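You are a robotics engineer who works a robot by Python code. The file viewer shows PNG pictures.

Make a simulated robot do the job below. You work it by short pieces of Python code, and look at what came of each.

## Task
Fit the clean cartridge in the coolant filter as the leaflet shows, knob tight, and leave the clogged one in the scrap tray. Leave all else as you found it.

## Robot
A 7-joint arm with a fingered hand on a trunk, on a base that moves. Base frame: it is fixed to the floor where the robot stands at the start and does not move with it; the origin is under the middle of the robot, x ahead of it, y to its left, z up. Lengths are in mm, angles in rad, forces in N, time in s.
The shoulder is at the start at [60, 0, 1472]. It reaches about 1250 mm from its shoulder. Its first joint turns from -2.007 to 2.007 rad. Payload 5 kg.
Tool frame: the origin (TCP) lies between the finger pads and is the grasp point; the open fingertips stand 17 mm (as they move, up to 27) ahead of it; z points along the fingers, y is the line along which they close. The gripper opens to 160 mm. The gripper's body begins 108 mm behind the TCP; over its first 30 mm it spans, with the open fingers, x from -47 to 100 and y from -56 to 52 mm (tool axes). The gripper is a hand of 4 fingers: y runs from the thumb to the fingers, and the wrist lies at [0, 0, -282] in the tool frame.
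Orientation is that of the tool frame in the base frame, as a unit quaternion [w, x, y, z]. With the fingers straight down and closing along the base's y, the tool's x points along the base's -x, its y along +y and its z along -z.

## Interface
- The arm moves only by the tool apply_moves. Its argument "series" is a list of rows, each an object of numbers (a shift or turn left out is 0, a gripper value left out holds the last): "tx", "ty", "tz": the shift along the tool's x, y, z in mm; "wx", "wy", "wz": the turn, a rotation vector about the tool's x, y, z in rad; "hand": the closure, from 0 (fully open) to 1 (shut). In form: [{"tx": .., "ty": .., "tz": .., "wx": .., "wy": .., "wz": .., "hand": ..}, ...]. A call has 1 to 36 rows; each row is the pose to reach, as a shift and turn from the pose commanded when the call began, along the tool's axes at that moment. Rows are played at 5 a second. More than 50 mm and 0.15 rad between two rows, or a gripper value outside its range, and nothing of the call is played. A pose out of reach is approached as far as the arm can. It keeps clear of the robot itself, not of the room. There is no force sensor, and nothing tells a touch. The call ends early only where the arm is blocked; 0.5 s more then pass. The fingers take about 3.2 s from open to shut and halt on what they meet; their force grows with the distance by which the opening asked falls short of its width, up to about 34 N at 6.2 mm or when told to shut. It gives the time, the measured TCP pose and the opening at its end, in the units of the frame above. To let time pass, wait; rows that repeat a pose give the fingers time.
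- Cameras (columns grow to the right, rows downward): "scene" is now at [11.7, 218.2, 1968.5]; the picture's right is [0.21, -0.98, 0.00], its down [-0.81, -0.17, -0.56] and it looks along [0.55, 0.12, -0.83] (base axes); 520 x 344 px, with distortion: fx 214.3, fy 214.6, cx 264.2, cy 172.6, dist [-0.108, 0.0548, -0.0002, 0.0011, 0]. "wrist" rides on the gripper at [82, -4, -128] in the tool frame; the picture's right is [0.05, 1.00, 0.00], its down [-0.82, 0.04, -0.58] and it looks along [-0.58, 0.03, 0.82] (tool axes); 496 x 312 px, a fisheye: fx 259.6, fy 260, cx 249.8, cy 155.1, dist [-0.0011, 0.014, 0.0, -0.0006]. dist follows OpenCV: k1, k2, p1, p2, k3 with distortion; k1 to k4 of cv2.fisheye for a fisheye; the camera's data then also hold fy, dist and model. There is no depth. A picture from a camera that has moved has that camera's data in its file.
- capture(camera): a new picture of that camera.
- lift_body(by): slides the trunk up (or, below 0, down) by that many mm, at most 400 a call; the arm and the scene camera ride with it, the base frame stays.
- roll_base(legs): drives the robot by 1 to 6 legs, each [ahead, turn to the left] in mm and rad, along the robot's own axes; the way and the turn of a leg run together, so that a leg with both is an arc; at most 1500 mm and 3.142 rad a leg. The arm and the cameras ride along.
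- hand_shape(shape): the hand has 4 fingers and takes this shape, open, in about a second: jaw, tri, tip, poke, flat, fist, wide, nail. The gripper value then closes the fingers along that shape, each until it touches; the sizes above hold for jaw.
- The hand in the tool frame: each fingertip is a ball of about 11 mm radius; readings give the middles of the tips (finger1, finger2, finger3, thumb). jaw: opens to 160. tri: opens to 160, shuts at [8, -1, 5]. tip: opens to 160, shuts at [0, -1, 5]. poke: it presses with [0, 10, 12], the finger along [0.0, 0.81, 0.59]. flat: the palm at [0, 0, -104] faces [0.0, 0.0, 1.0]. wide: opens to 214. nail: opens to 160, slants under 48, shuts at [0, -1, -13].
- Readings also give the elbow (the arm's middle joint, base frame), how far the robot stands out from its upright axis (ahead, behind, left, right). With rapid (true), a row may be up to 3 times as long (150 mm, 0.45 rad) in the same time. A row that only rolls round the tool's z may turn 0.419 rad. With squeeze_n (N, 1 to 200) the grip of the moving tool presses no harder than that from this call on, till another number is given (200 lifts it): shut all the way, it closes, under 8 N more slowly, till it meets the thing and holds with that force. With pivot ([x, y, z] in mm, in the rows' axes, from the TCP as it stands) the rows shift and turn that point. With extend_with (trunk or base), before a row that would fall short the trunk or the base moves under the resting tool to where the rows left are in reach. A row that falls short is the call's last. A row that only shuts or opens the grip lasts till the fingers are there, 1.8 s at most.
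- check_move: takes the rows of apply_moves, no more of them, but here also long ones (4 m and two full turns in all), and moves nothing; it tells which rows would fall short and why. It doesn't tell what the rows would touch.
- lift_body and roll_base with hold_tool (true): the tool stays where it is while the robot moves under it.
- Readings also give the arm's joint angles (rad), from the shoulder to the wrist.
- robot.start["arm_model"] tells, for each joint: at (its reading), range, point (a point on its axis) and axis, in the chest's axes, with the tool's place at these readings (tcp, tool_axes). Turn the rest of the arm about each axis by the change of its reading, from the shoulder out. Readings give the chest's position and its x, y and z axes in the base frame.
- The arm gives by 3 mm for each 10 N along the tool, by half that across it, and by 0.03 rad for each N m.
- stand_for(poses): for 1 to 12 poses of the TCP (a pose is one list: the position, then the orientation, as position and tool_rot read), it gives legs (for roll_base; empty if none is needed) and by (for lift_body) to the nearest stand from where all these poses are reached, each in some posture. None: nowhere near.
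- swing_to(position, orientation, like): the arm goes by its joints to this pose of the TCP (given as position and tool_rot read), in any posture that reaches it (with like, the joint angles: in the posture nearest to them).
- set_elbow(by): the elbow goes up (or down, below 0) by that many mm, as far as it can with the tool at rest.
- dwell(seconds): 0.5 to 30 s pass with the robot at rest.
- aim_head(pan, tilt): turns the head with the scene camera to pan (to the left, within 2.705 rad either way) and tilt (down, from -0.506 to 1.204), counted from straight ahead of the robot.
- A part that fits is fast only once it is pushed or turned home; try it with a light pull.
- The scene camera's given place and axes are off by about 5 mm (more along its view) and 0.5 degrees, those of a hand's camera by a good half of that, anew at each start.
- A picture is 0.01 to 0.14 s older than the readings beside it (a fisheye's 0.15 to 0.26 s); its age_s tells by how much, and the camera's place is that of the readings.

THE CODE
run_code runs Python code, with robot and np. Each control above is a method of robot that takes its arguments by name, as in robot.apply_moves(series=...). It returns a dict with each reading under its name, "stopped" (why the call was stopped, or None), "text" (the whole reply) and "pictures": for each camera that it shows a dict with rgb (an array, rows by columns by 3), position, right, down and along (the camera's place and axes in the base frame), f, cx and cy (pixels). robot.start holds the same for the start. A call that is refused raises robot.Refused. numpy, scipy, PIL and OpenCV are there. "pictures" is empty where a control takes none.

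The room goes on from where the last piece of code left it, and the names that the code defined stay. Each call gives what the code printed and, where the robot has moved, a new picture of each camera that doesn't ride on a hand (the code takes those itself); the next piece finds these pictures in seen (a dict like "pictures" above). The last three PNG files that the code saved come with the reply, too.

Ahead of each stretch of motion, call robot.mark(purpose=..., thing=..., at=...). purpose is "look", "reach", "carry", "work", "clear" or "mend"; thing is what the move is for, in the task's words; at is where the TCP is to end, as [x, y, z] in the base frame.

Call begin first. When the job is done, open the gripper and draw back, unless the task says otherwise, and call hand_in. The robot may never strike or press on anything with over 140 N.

Request:
begin()

```text
The code runs in /workdir/runs/start0.
t: 0.0
position: [582.1, -179.4, 1101.5]
tool_rot: [0.0, 0.0, 1.0, 0.0]
width: 159.9
shape: jaw
fingertips: [[30.0, 89.7, 7.1], [-0.2, 90.2, 7.8], [-30.1, 89.7, 6.9], [-0.3, -92.2, 4.5]]
joint angles: [0.386, 0.747, 0.065, 2.086, -0.143, 0.314, -1.772]
elbow: [404.8, -136.8, 1807.0]
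trunk travel left (down, up): [-827.0, 163.0]
robot x, y, heading: [-3.4, 1.4, -0.001]
stands out: [642.0, 310.0, 350.0, 350.0]
chest position: [0.9, -1.0, 1471.5]
chest axes: [[1.0, 0.0, -0.0001], [0.0, 1.0, 0.0], [0.0001, 0.0, 1.0]]
head pan, tilt: [0.208, 0.976]
at 0 s; pictures: scene
```

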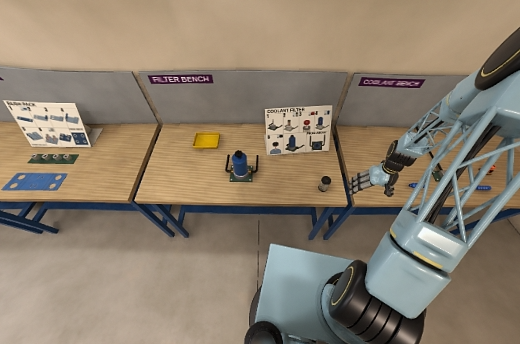

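```python
import numpy as np, cv2
from PIL import Image
s=robot.start
print({k:v for k,v in s.items() if k not in('pictures',)})
p=s['pictures']['scene']
print({k:v for k,v in p.items() if k!='rgb'})
im=Image.fromarray(p['rgb'])
im.resize((1560,1032),Image.LANCZOS).save('a.png')
im.crop((180,90,360,210)).resize((1440,960),Image.LANCZOS).save('b.png')
w=robot.capture(camera='wrist')
print(w.keys())
pw=w['pictures']['wrist']
print({k:v for k,v in pw.items() if k!='rgb'})
Image.fromarray(pw['rgb']).resize((992,624),Image.LANCZOS).save('c.png')
```

```text
{'stopped': None, 'text': 't: 0.0\nposition: [582.1, -179.4, 1101.5]\ntool_rot: [0.0, 0.0, 1.0, 0.0]\nwidth: 159.9\nshape: jaw\nfingertips: [[30.0, 89.7, 7.1], [-0.2, 90.2, 7.8], [-30.1, 89.7, 6.9], [-0.3, -92.2, 4.5]]\njoint angles: [0.386, 0.747, 0.065, 2.086, -0.143, 0.314, -1.772]\nelbow: [404.8, -136.8, 1807.0]\ntrunk travel left (down, up): [-827.0, 163.0]\nrobot x, y, heading: [-3.4, 1.4, -0.001]\nstands out: [642.0, 310.0, 350.0, 350.0]\nchest position: [0.9, -1.0, 1471.5]\nchest axes: [[1.0, 0.0, -0.0001], [0.0, 1.0, 0.0], [0.0001, 0.0, 1.0]]\nhead pan, tilt: [0.208, 0.976]', 't': 0.0, 'position': [582.1, -179.4, 1101.5], 'tool_rot': [0.0, 0.0, 1.0, 0.0], 'width': 159.9, 'shape': 'jaw', 'fingertips': [[30.0, 89.7, 7.1], [-0.2, 90.2, 7.8], [-30.1, 89.7, 6.9], [-0.3, -92.2, 4.5]], 'joint angles': [0.386, 0.747, 0.065, 2.086, -0.143, 0.314, -1.772], 'elbow': [404.8, -136.8, 1807.0], 'trunk travel left (down, up)': [-827.0, 163.0], 'robot x, y, heading': [-3.4, 1.4, -0.001], 'stands out': [642.0, 310.0, 350.0, 350.0], 'chest position': [0.9, -1.0, 1471.5], 'chest axes': [[1.0, 0.0, -0.0001], [0.0, 1.0, 0.0], [0.0001, 0.0, 1.0]], 'head pan, tilt': [0.208, 0.976], 'arm_model': {'at': [0.38572, 0.7463, 0.0651, 2.08497,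 -0.14329, 0.31451, -1.77238], 'range': [[-1.95477, 1.95477], [-0.31416, 2.70526], [-2.56563, 2.56563], [0.03491, 2.56563], [-2.86234, 2.86234], [-2.00713, 2.00713], [-3.00197, 3.00197]], 'point': [[59.9, 0.0, -99.9], [59.9, 0.0, 0.1], [154.1, -38.2, 110.1], [404.2, -136.8, 337.4], [487.5, -160.1, 210.4], [582.5, -179.5, -87.6], [582.5, -179.5, -157.6]], 'axis': [[0.0001, 0.0, -1.0], [0.3763, 0.9265, 0.0], [0.6289, -0.2554, 0.7343], [0.3312, 0.9425, 0.0442], [0.3031, -0.0619, -0.9509], [0.2002, 0.9798, 0.0], [0.0001, 0.0, -1.0]], 'slides': [False, False, False, False, False, False, False], 'tcp': [582.5, -179.5, -369.3], 'tool_axes': [[-1.0, 0.0, -0.0001], [0.0, 1.0, 0.0], [0.0001, 0.0, -1.0]]}}
{'position': array([  11.7,  218.2, 1968.5]), 'right': array([ 0.2058, -0.9786,  0.    ]), 'down': array([-0.8105, -0.1704, -0.5604]), 'along': array([ 0.5484,  0.1153, -0.8282]), 'f': 214.3, 'cx': 264.2, 'cy': 172.6, 'fy': 214.6, 'dist': array([-0.108 ,  0.0548, -0.0002,  0.0011,  0.    ]), 'model': 'radial', 'age_s': 0.025}
dict_keys(['stopped', 'text', 'taken', 'pictures'])
{'position': array([ 502.2, -182.8, 1230.1]), 'right': array([-0.0517,  0.9987, -0.0011]), 'down': array([0.8145, 0.0428, 0.5785]), 'along': array([ 0.5779,  0.0291, -0.8156]), 'f': 259.6, 'cx': 249.8, 'cy': 155.1, 'fy': 260.0, 'dist': array([-0.0011,  0.014 ,  0.    , -0.0006]), 'model': 'fisheye', 'age_s': 0.244}
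at 0 s; pictures: a.png, b.png, c.png
```

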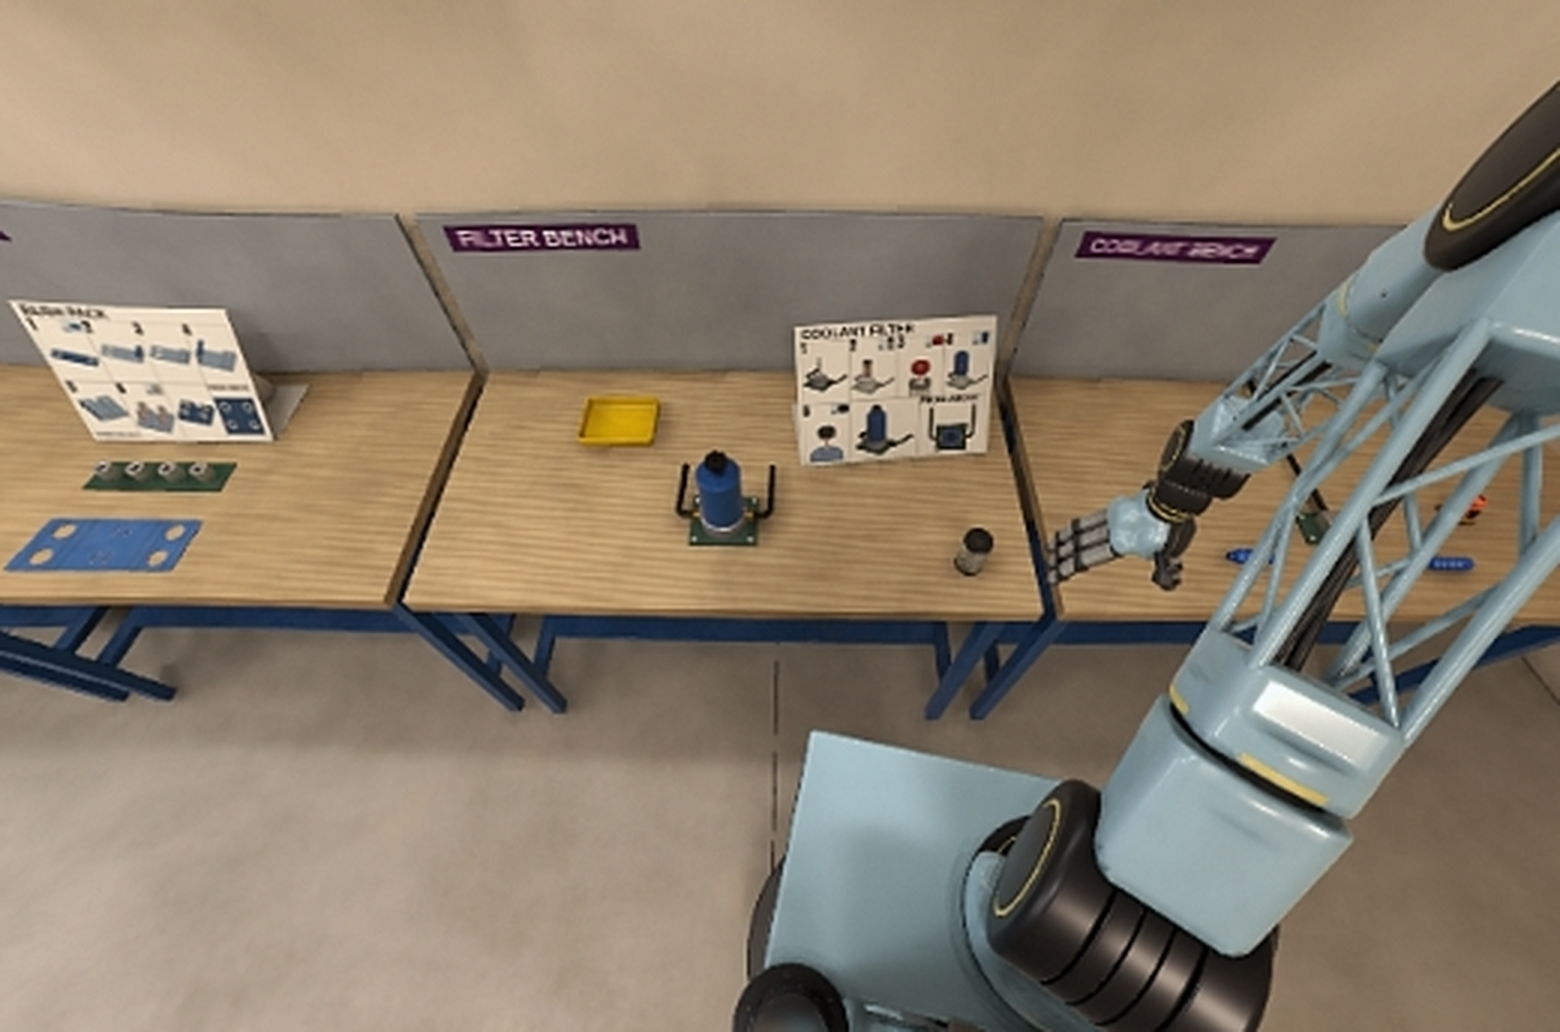

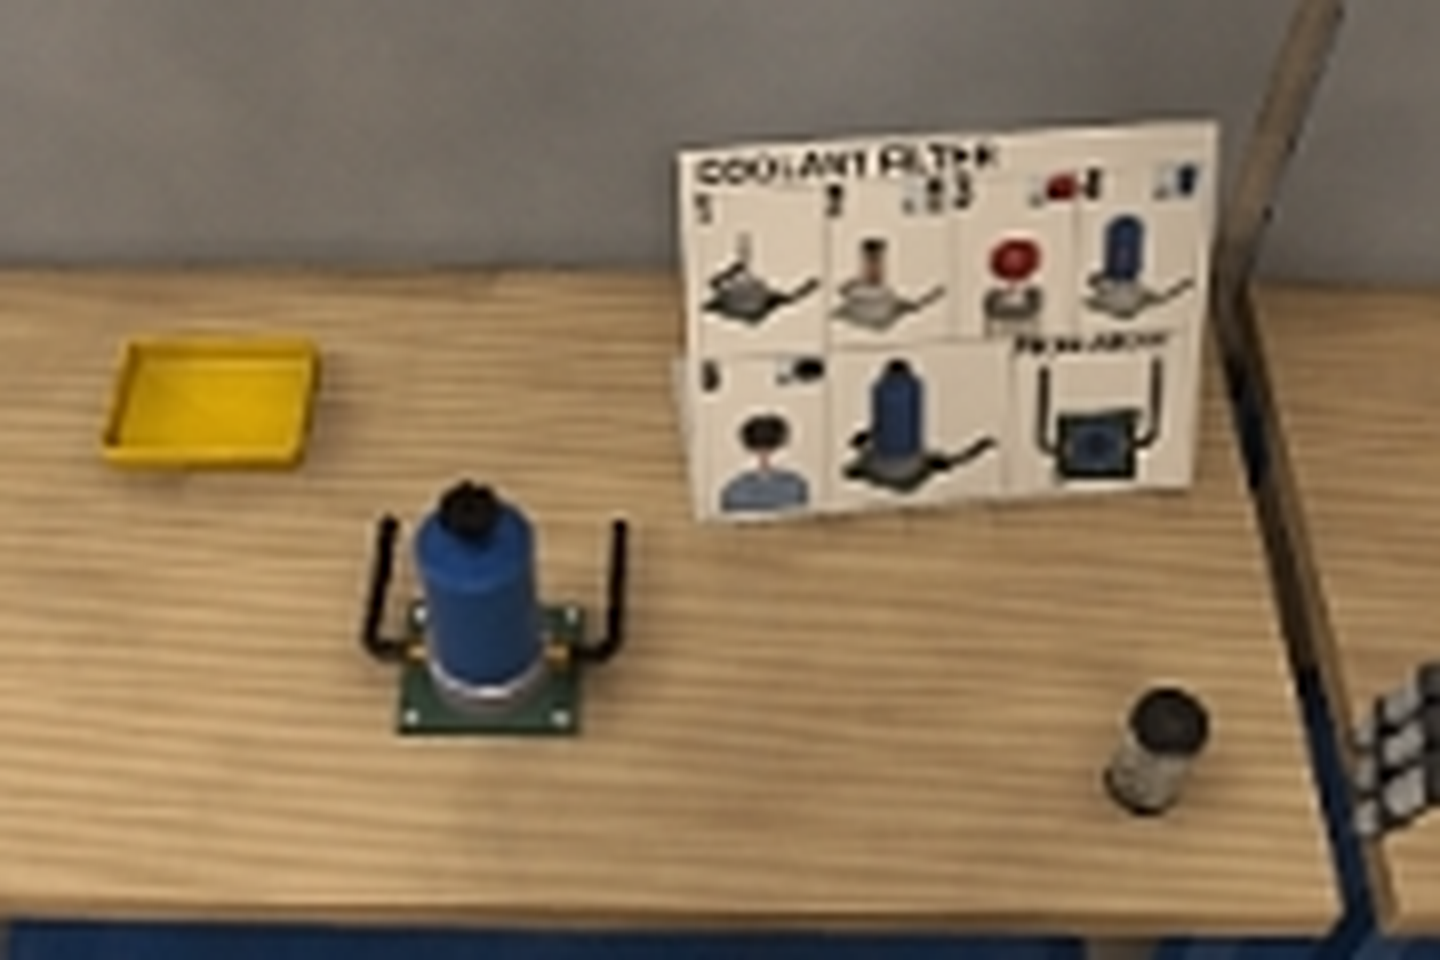

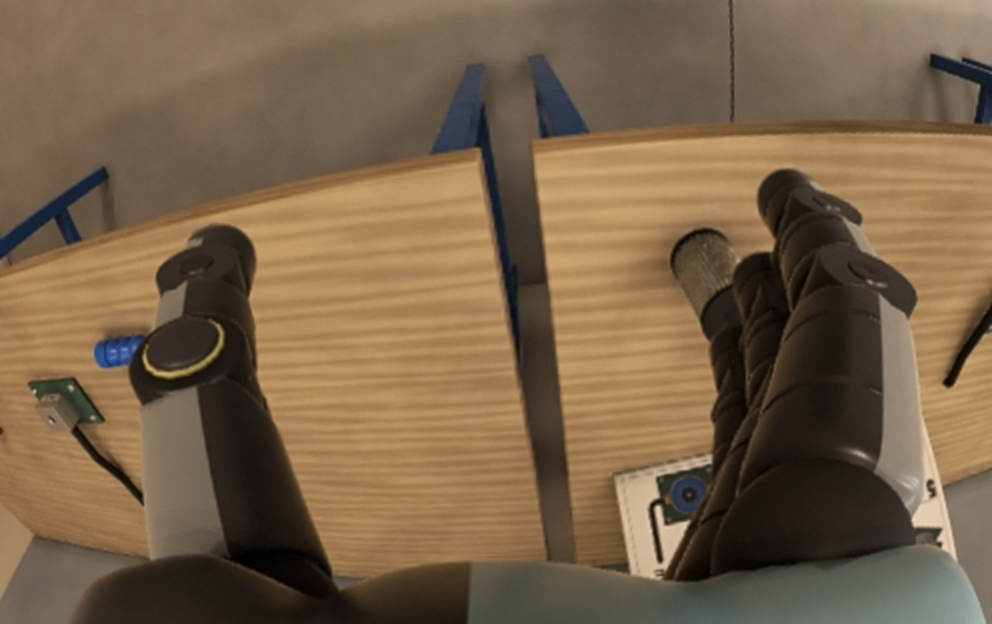

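```python
from scipy.spatial.transform import Rotation as Rot
def ray(p,u,v):
    K=np.array([[p['f'],0,p['cx']],[0,p['fy'],p['cy']],[0,0,1.]])
    pt=np.array([[[u,v]]],float)
    if p['model']=='fisheye':
        xd=(u-p['cx'])/p['f']; yd=(v-p['cy'])/p['fy']; td=np.hypot(xd,yd); k=p['dist']; t=td
        for i in range(30):
            f=t*(1+k[0]*t**2+k[1]*t**4+k[2]*t**6+k[3]*t**8)-td
            df=1+3*k[0]*t**2+5*k[1]*t**4+7*k[2]*t**6+9*k[3]*t**8
            t-=f/df
        sc=np.sin(t)/max(td,1e-9); c=np.array([xd*sc,yd*sc,np.cos(t)])
    else:
        x=cv2.undistortPointsIter(pt,K,np.array(p['dist'],float),None,None,(3,100,1e-10))[0,0]; c=np.array([x[0],x[1],1.])
    d=c[0]*np.array(p['right'])+c[1]*np.array(p['down'])+c[2]*np.array(p['along'])
    return np.array(p['position'],float),d/np.linalg.norm(d)
def proj(p,P):
    P=np.atleast_2d(np.array(P,float))-np.array(p['position'])
    x=P@np.array(p['right']); y=P@np.array(p['down']); z=P@np.array(p['along']); k=p['dist']
    if p['model']=='fisheye':
        r=np.hypot(x,y); t=np.arctan2(r,z); td=t*(1+k[0]*t**2+k[1]*t**4+k[2]*t**6+k[3]*t**8)
        return np.c_[p['cx']+p['f']*td*x/np.maximum(r,1e-9),p['cy']+p['fy']*td*y/np.maximum(r,1e-9)]
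    a=x/z;b=y/z;r2=a*a+b*b; q=1+k[0]*r2+k[1]*r2**2+k[4]*r2**3
    return np.c_[p['cx']+p['f']*(a*q+2*k[2]*a*b+k[3]*(r2+2*a*a)),p['cy']+p['fy']*(b*q+k[2]*(r2+2*b*b)+2*k[3]*a*b)]
def onz(p,u,v,z):
    o,d=ray(p,u,v); return o+d*(z-o[2])/d[2]
def tri(obs):
    A=np.zeros((3,3));b=np.zeros(3);rs=[]
    for p,u,v in obs:
        o,d=ray(p,u,v); M=np.eye(3)-np.outer(d,d);A+=M;b+=M@o;rs.append((o,M))
    X=np.linalg.solve(A,b); return X,[round(float(np.linalg.norm(M@(X-o))),1) for o,M in rs]
def crop(p,box,sc,name,rot=False,grid=0,gain=1.0,gamma=1.0):
    a=p['rgb'].astype(float)/255
    a=np.clip(a*gain,0,1)**gamma
    im=Image.fromarray((a*255).astype(np.uint8)).crop(box)
    im=im.resize((im.width*sc,im.height*sc),Image.BICUBIC)
    if rot: im=im.rotate(180)
    im.save(name); return im
np.set_printoptions(precision=1,suppress=True)
S0=p; W0=pw
f=lambda x,sc,o=0:(x+0.5)/sc-0.5+o
print('corner',tri([(S0,f(1043,3),f(615,3)),(W0,f(535,2),f(150,2))]))
print('corner2',tri([(S0,f(1060,3),f(615,3)),(W0,f(478,2),f(160,2))]))
print('cart base',tri([(S0,f(1143,8,180),f(780,8,90)),(W0,f(702,2),f(260,2))]))
print('hose end',tri([(S0,f(620,8,180),f(522,8,90)),(W0,f(948,2),f(384,2))]))
print('leaflet corner',tri([(S0,f(1190,8,180),f(487,8,90)),(W0,f(613,2),f(474,2))]))
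crop(W0,(248,50,496,312),4,'a.png')
crop(S0,(260,100,340,160),16,'b.png')
```

```text
corner (array([ 627.1, -147.6,  848.4]), [5.6, 5.6])
corner2 (array([ 647. , -190.5,  823.2]), [6.7, 6.7])
cart base (array([712.3,   6.7, 853.3]), [6.0, 6.0])
hose end (array([861.8, 446.9, 863.9]), [8.0, 8.0])
leaflet corner (array([1020.3,  -16.6,  846.5]), [3.7, 3.7])
at 0 s; pictures: a.png, b.png
```

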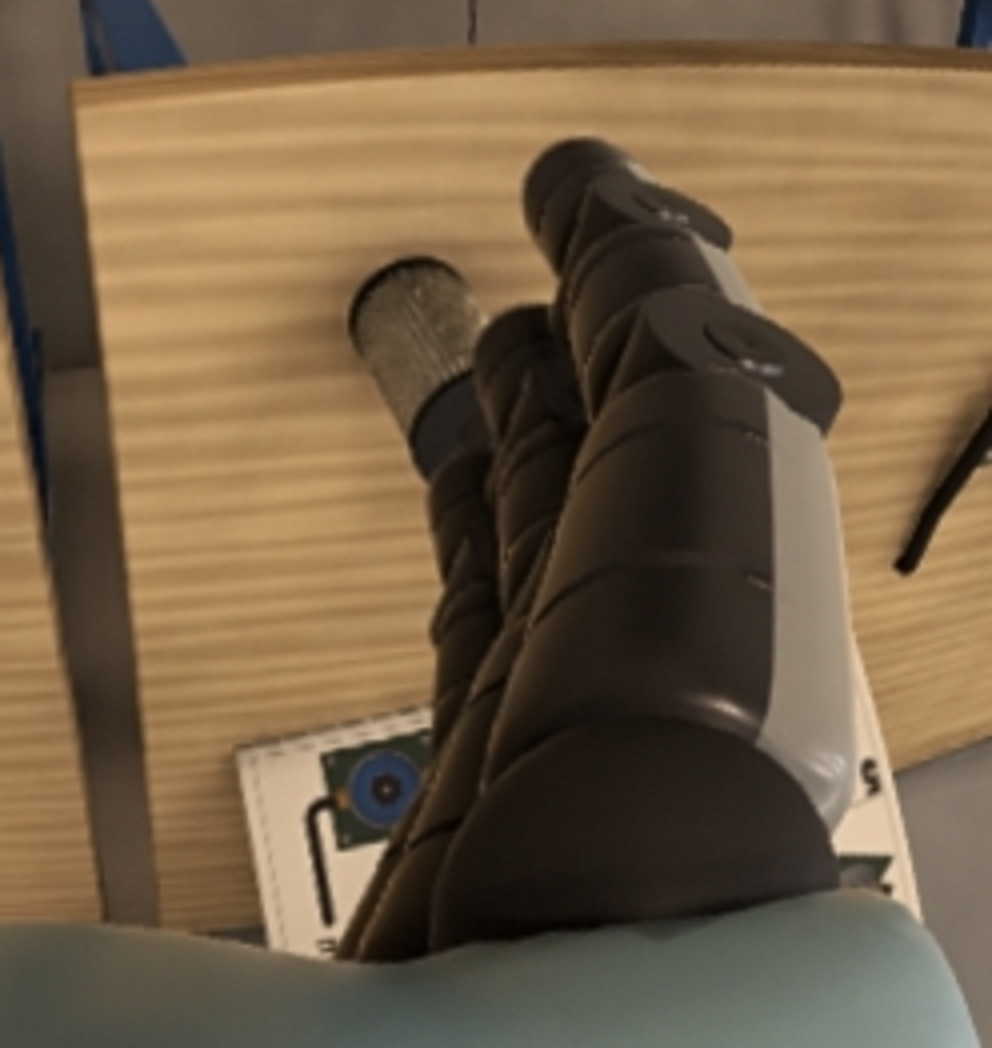

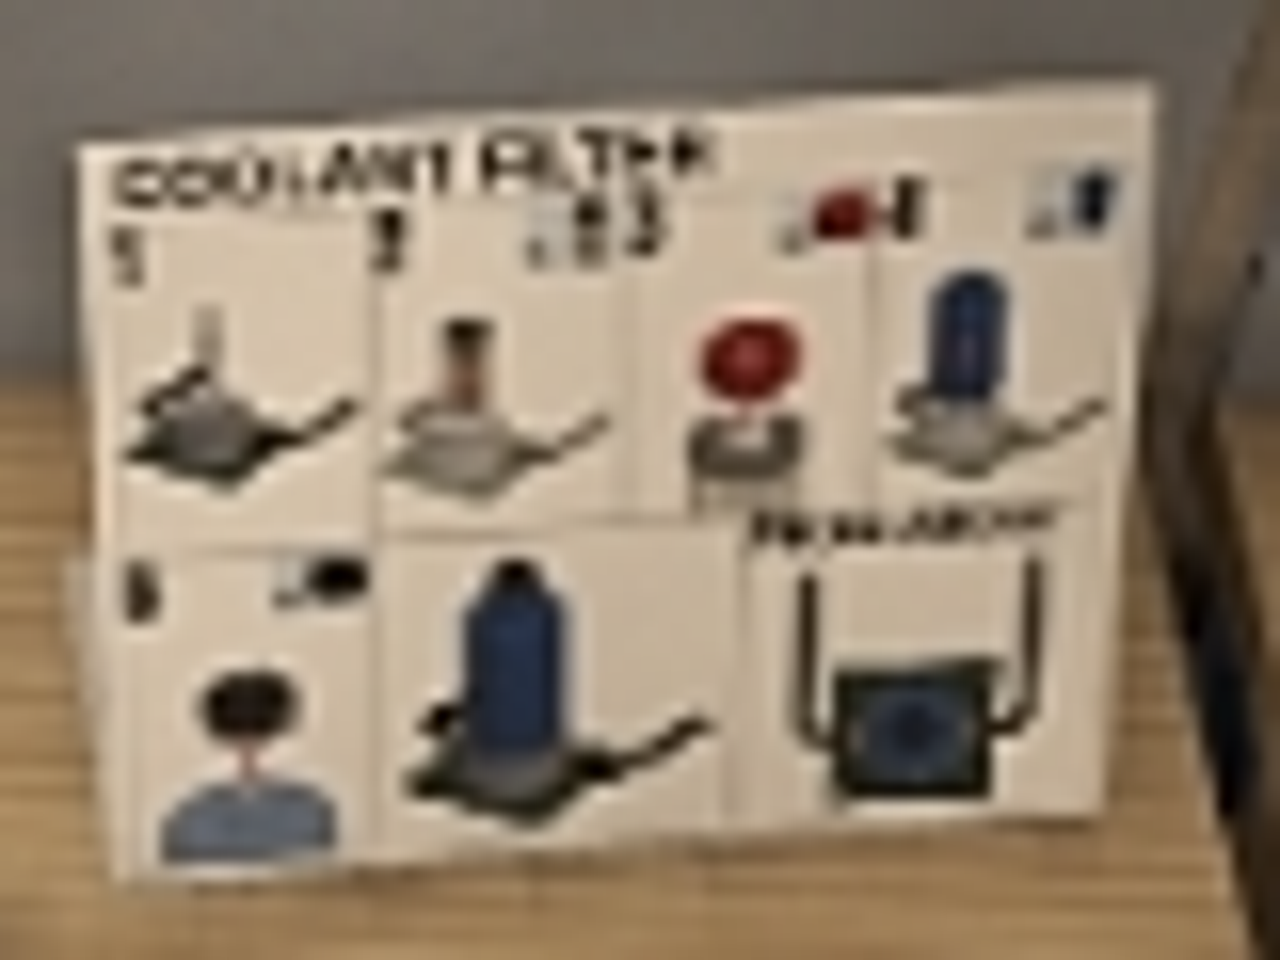

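```python
Z=850
def s8(x,y,z=Z): return onz(S0,f(x,8,180),f(y,8,90),z)
for n,xy in dict(plateFL=(397,735),plateFR=(578,735),plateBL=(405,605),plateBR=(583,605),trayFL=(108,470),trayFR=(298,472),cart=(1143,778),leafL=(697,520),leafR=(1190,487)).items(): print(n,s8(*xy))
for n,xy in dict(FL=(405,605),FR=(1043,615),BL=(487,372),BR=(1000,378)).items(): print(n,onz(S0,f(xy[0],3),f(xy[1],3),Z))
for z in (1000,1020,1040,1060,1080): print(z,s8(470,508,z))
for z in (930,950,970): print('cart top',z,s8(1170,720,z))
for z in (1000,1050,1100): print('leaf top',z,s8(680,152,z),s8(1217,122,z))
crop(S0,(215,140,270,190),18,'a.png',gamma=0.7)
crop(S0,(305,165,345,200),24,'b.png',gamma=0.7)
```

```text
plateFL [643.8 571.2 850. ]
plateFR [672.7 434.8 850. ]
plateBL [763.6 601.3 850. ]
plateBR [793.2 460.1 850. ]
trayFL [849.3 898.  850. ]
trayFR [880.1 733.6 850. ]
cart [723.2   6.3 850. ]
leafL [898.1 387.6 850. ]
leafR [1021.7  -17.9  850. ]
FL [ 389.9 1089.8  850. ]
FR [ 631.8 -144.9  850. ]
BL [1035.  1238.9  850. ]
BR [1275.5  -44.9  850. ]
1000 [ 756.4  529.1 1000. ]
1020 [ 741.   522.6 1020. ]
1040 [ 725.6  516.2 1040. ]
1060 [ 710.2  509.8 1060. ]
1080 [ 694.8  503.4 1080. ]
cart top 930 [725.1   4.9 930. ]
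cart top 950 [711.3   9.  950. ]
cart top 970 [697.6  13.1 970. ]
leaf top 1000 [1176.1  460.6 1000. ] [1320.6    3.2 1000. ]
leaf top 1050 [1116.   448.1 1050. ] [1253.    14.3 1050. ]
leaf top 1100 [1055.9  435.6 1100. ] [1185.4   25.4 1100. ]
at 0 s; pictures: a.png, b.png
```

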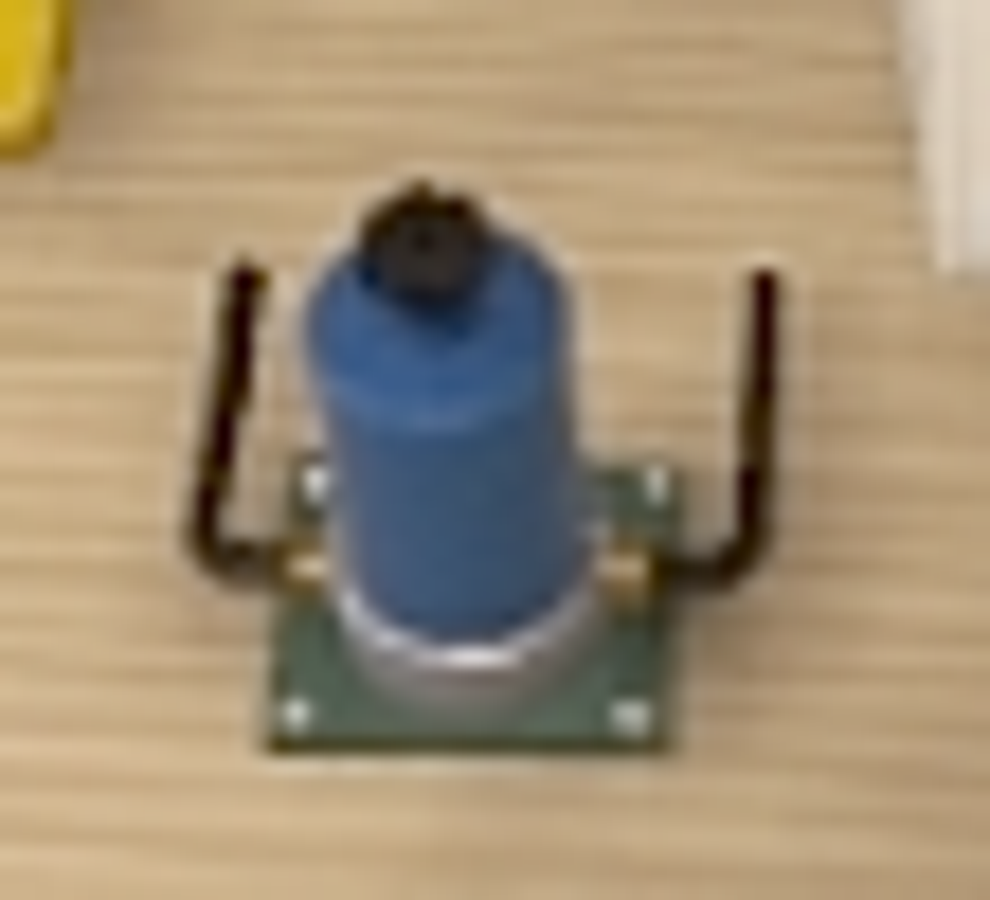

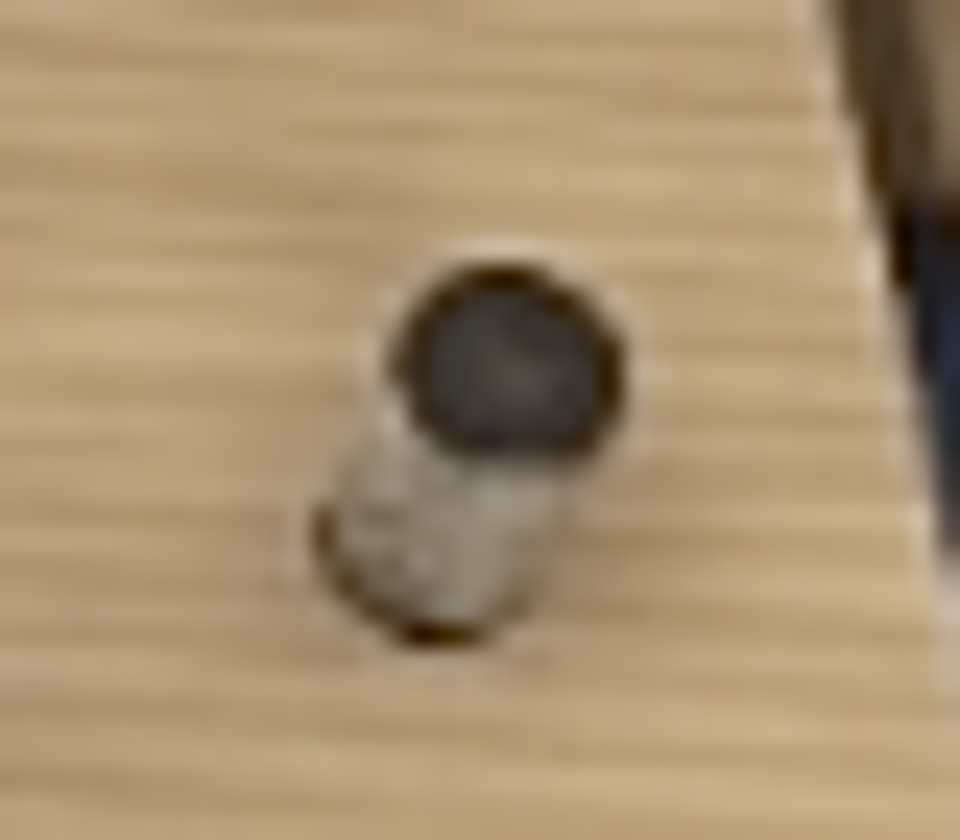

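```python
from scipy.spatial.transform import Slerp
def q2R(q): return Rot.from_quat([q[1],q[2],q[3],q[0]])
def R2q(R): q=R.as_quat(); return [float(q[3]),float(q[0]),float(q[1]),float(q[2])]
RD=q2R([0,0,1,0])
def ori(yaw,tilt=0): return Rot.from_euler('z',yaw)*Rot.from_euler('y',-tilt)*RD   # tilt>0: fingers point forward
cmd=dict(p=np.array(s['position'],float),R=RD,h=0.0)
last=s
def show(r):
    global last; last=r
    R=q2R(r['tool_rot']); e=(R*cmd['R'].inv()).as_rotvec()
    print('t',r['t'],'stop',r['stopped'],'pos',r['position'],'err',np.array(r['position'])-cmd['p'],'rot err',[round(float(x),3) for x in e],'w',r['width'])
    print('   tips',r['fingertips'],'q',r['joint angles'])
def rows_of(poses):
    out=[]
    for P,R,h in poses:
        t=cmd['R'].inv().apply(P-cmd['p']); w=(cmd['R'].inv()*R).as_rotvec()
        out.append(dict(tx=float(t[0]),ty=float(t[1]),tz=float(t[2]),wx=float(w[0]),wy=float(w[1]),wz=float(w[2]),hand=float(h)))
    return out
def plan(wps,v=45,w=0.135,blend=30,ramp=2.0):
    # wps: (pos,R or None,hand or None[,speed]); corners rounded, eased at both ends
    P=[cmd['p']];Rs=[cmd['R']];H=[cmd['h']];V=[]
    for x in wps:
        P.append(np.array(x[0],float));Rs.append(Rs[-1] if x[1] is None else x[1]);H.append(H[-1] if x[2] is None else x[2]);V.append(x[3] if len(x)>3 else v)
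    P=np.array(P);n=len(P)-1
    L=np.linalg.norm(np.diff(P,axis=0),axis=1)
    sl=Slerp(np.arange(n+1),Rot.concatenate(Rs))
    u=np.linspace(0,n,400*n+1)
    X=np.c_[[np.interp(u,np.arange(n+1),P[:,i]) for i in range(3)]].T
    for i in range(1,n):
        if min(L[i-1],L[i])<1e-6: continue
        b=min(blend,L[i-1]/2,L[i]/2); a0=b/L[i-1];a1=b/L[i]
        A=P[i]+(P[i-1]-P[i])*a0;B=P[i]+(P[i+1]-P[i])*a1
        m=(u>=i-a0)&(u<=i+a1); t=np.where(u[m]<i,0.5*(u[m]-(i-a0))/a0,0.5+0.5*(u[m]-i)/a1)[:,None]
        X[m]=(1-t)**2*A+2*t*(1-t)*P[i]+t*t*B
    RR=sl(u); seg=np.minimum(u[:-1].astype(int),n-1)
    dc=np.maximum(np.linalg.norm(np.diff(X,axis=0),axis=1)/np.array(V)[seg],(RR[:-1].inv()*RR[1:]).magnitude()/w)+1e-9
    c=np.r_[0,np.cumsum(dc)];T=c[-1]
    N=int(np.ceil(T+ramp)) if T>1 else max(1,int(np.ceil(T*2)))
    k=np.arange(N)+0.5; sp=np.minimum(1,np.minimum(k,N-k)/max(ramp,1e-6)); ss=np.cumsum(sp)/sp.sum()*T
    uu=np.clip(np.interp(ss,c,u),0,n)
    return [(np.array([np.interp(a,u,X[:,i]) for i in range(3)]),sl(a),float(np.interp(a,np.arange(n+1),H))) for a in uu]
def play(poses,**kw):
    r=None
    for i in range(0,len(poses),36):
        ch=poses[i:i+36]; r=robot.apply_moves(series=rows_of(ch),**kw)
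        cmd.update(p=np.array(ch[-1][0],float),R=ch[-1][1],h=ch[-1][2])
        if r['stopped']:
            print('STOPPED',r['text']); break
    show(r); return r
def go(wps,kw={},**k): return play(plan(wps,**k),**kw)
def mark(pu,th,at): robot.mark(purpose=pu,thing=th,at=[float(x) for x in at])
pics={}
def cap(name,cam='wrist'):
    p=robot.capture(camera=cam)['pictures'][cam]; p['cmd']=dict(cmd); pics[name]=p; return p
def full(p,name,sc=3,rot=False,**k): return crop(p,(0,0,p['rgb'].shape[1],p['rgb'].shape[0]),sc,name,rot=rot,**k)
print([s8(*a,880) for a in ((130,340),(318,340),(103,450),(305,455))])
tg=[745,125,1160]
pl=plan([(tg,ori(0.27,0.40),0)])
print(len(pl),robot.check_move(series=rows_of(pl))['text'])
mark('look','leaflet',tg)
r=play(pl)
p=cap('leaf'); full(p,'a.png',rot=True)
```

```text
[array([973.8, 920.6, 880. ]), array([1006.5,  753.3,  880. ]), array([846.9, 892.8, 880. ]), array([875.9, 720.1, 880. ])]
10 every row is in reach
fingertips at the last pose, as now bent (base frame): [[698.0, 205.0, 1143.0], [724.0, 212.0, 1155.0], [751.0, 220.0, 1166.0], [772.0, 37.0, 1157.0]]
t 2.5 stop None pos [744.7, 126.0, 1161.8] err [-0.3  1.   1.8] rot err [-0.004, 0.004, -0.003] w 159.9
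   tips [[30.8, 89.9, 6.2], [-0.5, 89.7, 5.5], [-30.1, 90.5, 5.4], [-0.3, -92.2, 4.5]] q [-0.106, 0.71, 0.072, 2.005, -0.141, 0.035, -1.546]
at 2 s; pictures: scene, a.png
```

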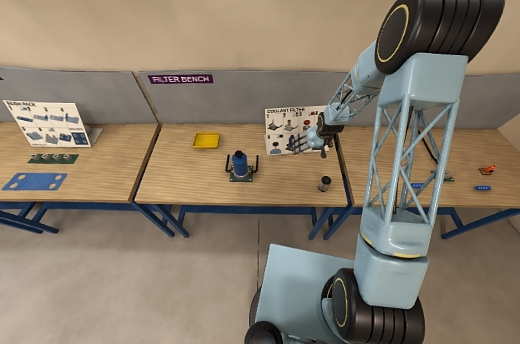

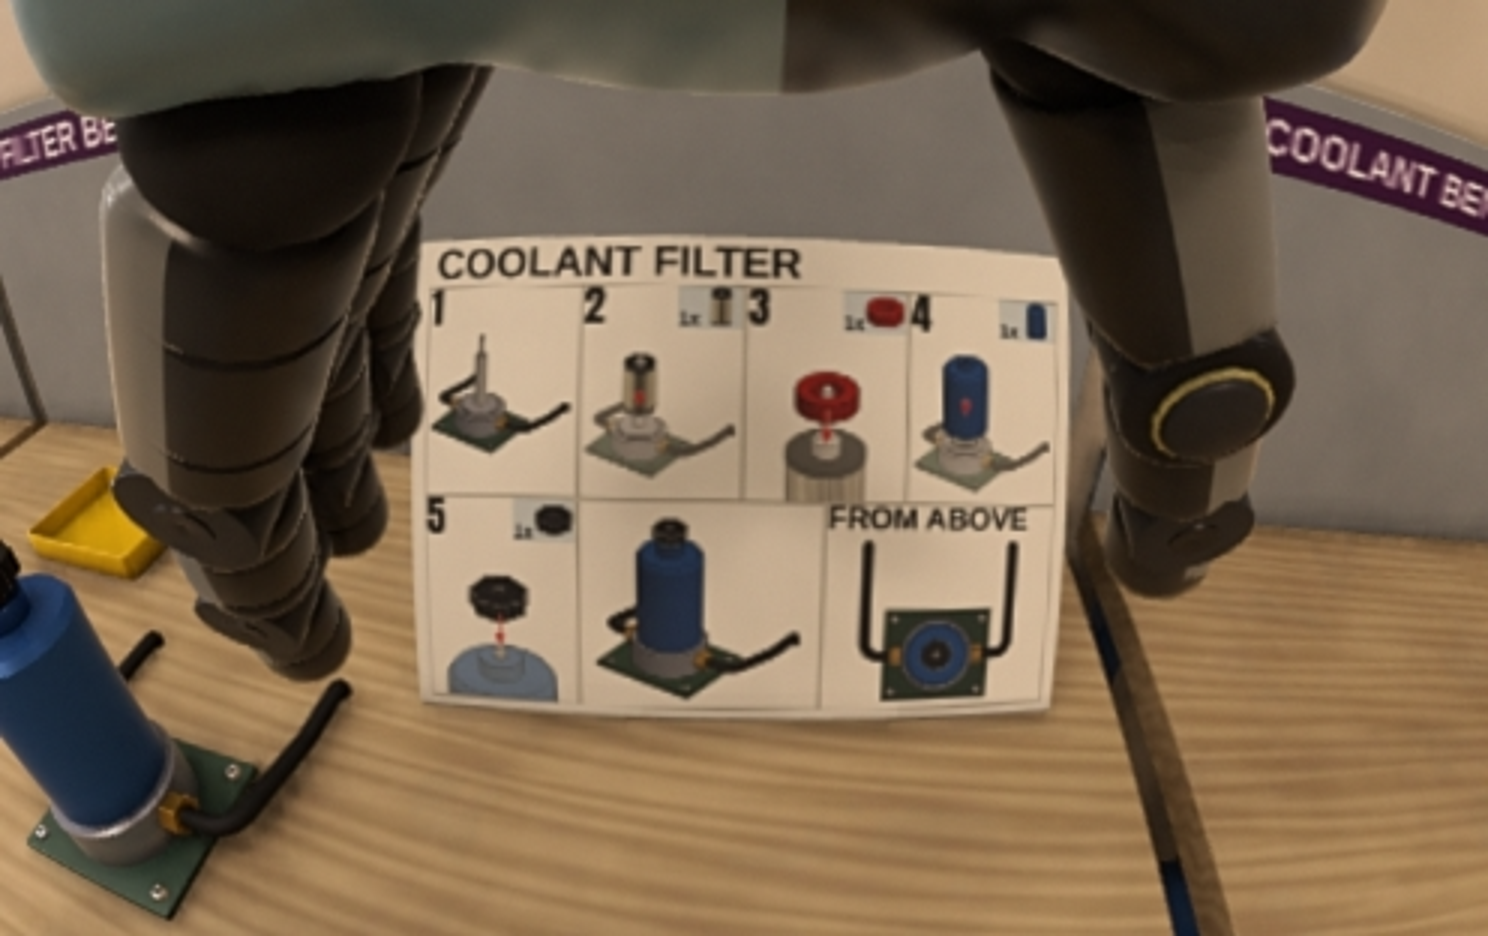

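```python
ims=[robot.capture(camera='wrist')['pictures']['wrist']['rgb'].astype(float) for i in range(6)]
p=dict(pics['leaf']); p['rgb']=np.mean(ims,0)
crop(p,(245,140,360,225),13,'a.png',rot=True,gamma=0.8)
crop(p,(135,140,250,225),13,'b.png',rot=True,gamma=0.8)
crop(p,(140,70,360,150),7,'c.png',rot=True,gamma=0.7)
```

```text
at 2 s; pictures: a.png, b.png, c.png
```

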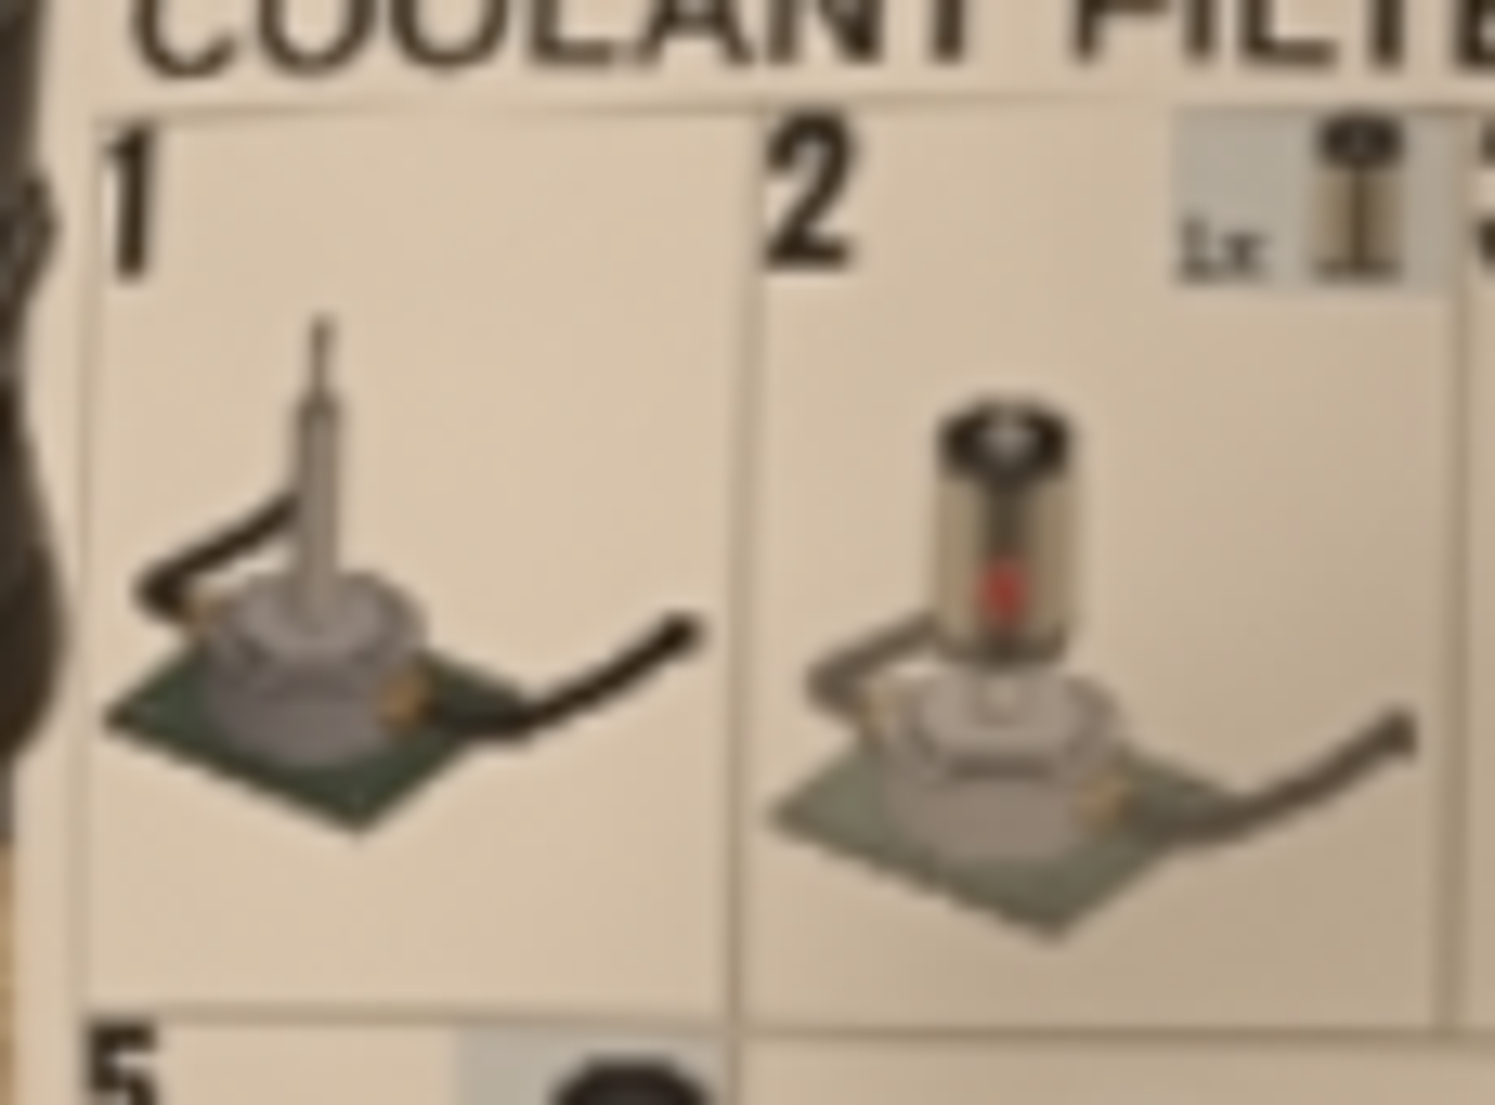

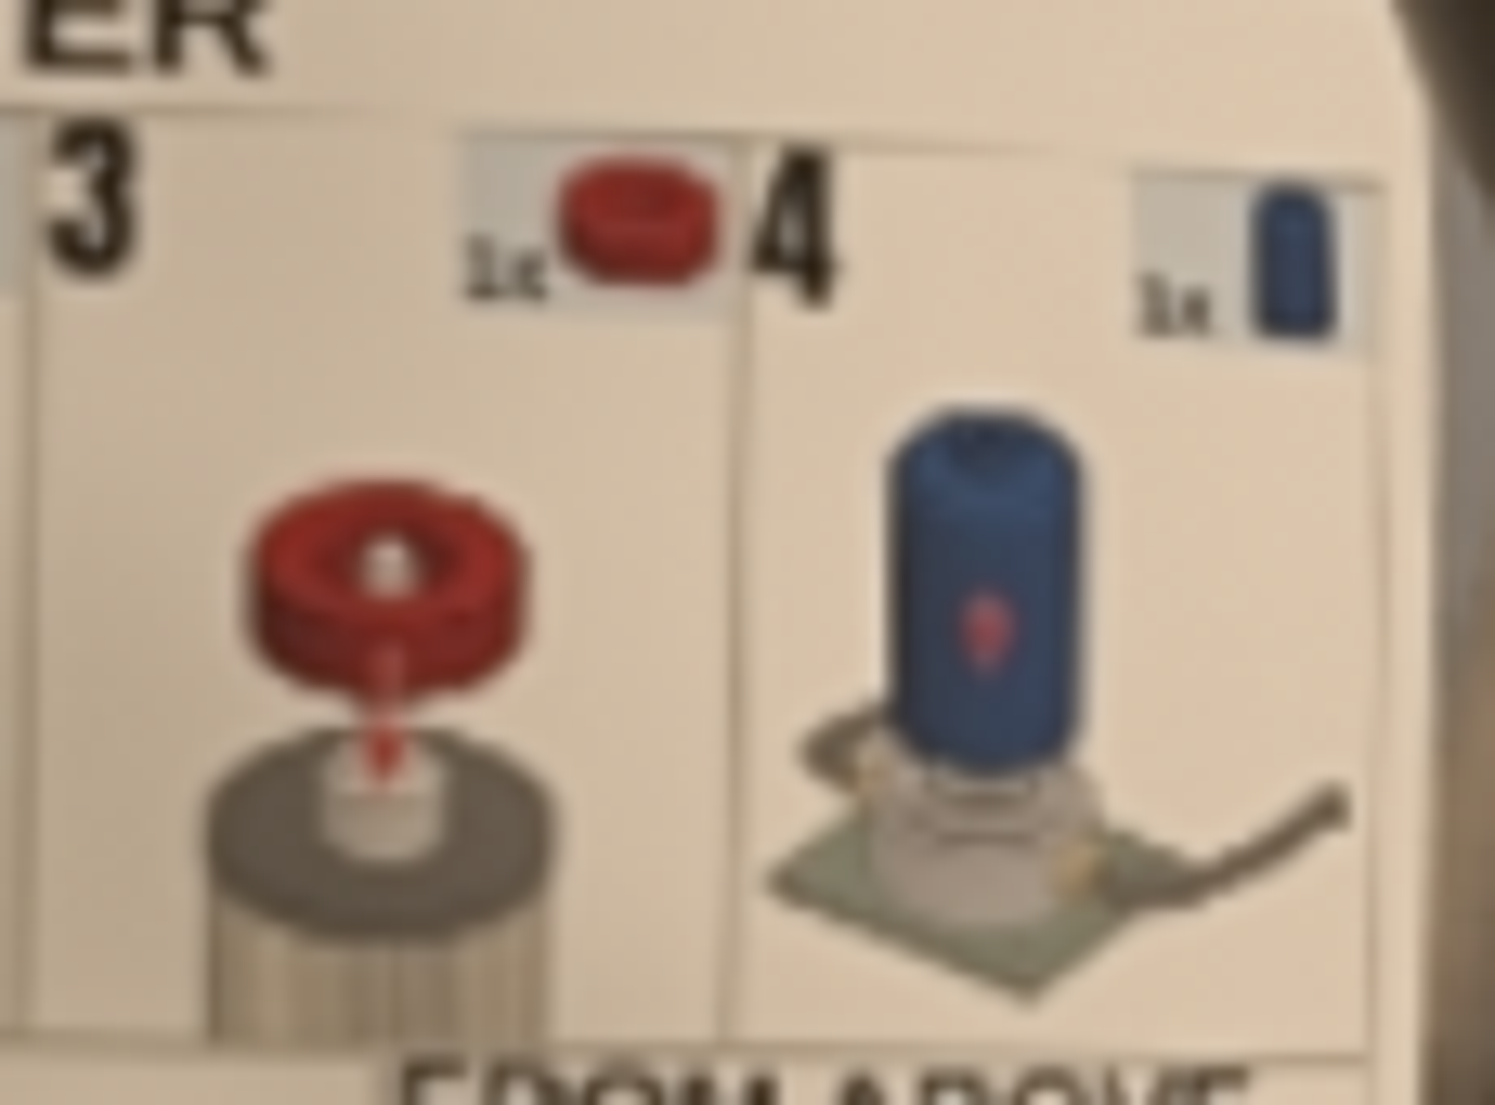

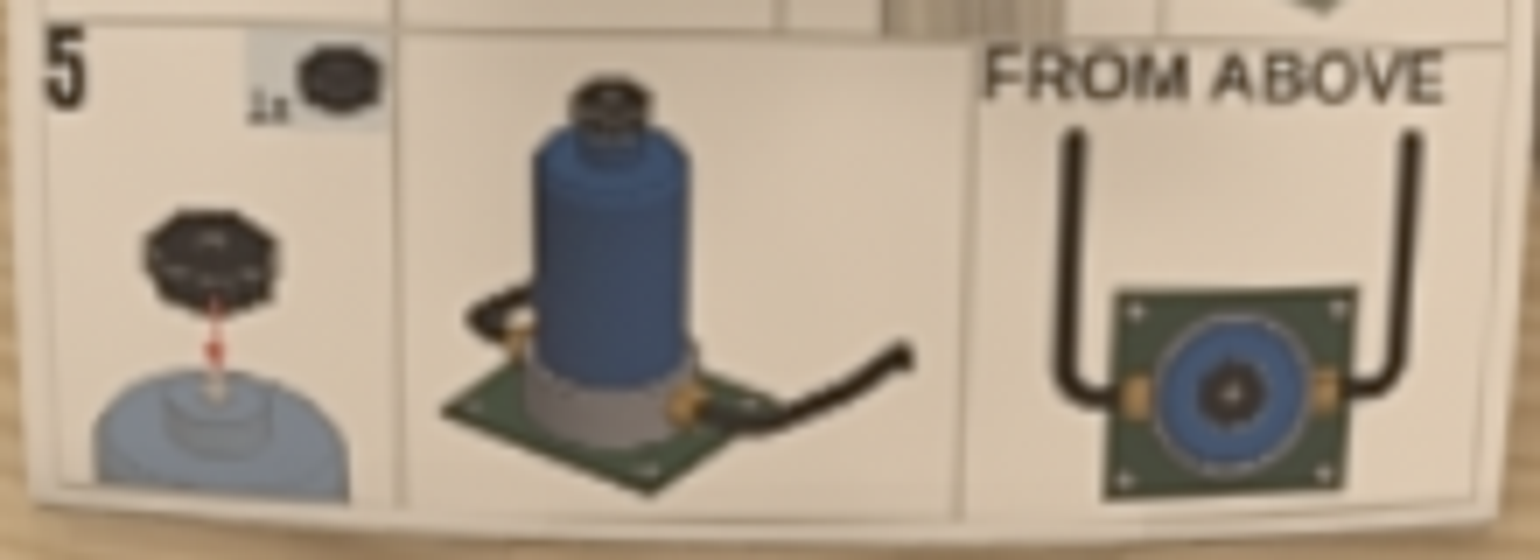

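```python
tg=[705,500,1180]
pl=plan([(tg,ori(-0.9,0),0)])
print(len(pl),robot.check_move(series=rows_of(pl))['text'])
mark('reach','knob',tg)
r=play(pl)
p=cap('k0'); full(p,'a.png',rot=True)
```

```text
12 every row is in reach
fingertips at the last pose, as now bent (base frame): [[757.0, 579.0, 1175.0], [776.0, 556.0, 1175.0], [795.0, 532.0, 1175.0], [633.0, 443.0, 1177.0]]
t 5.6 stop None pos [707.4, 499.5, 1182.2] err [ 2.4 -0.5  2.2] rot err [-0.003, 0.004, 0.004] w 159.9
   tips [[30.8, 89.9, 6.2], [-0.5, 89.7, 5.5], [-30.1, 90.5, 5.4], [-0.3, -92.2, 4.5]] q [-0.86, 0.99, -0.353, 1.297, 0.37, 0.923, -0.244]
at 6 s; pictures: scene, a.png
```

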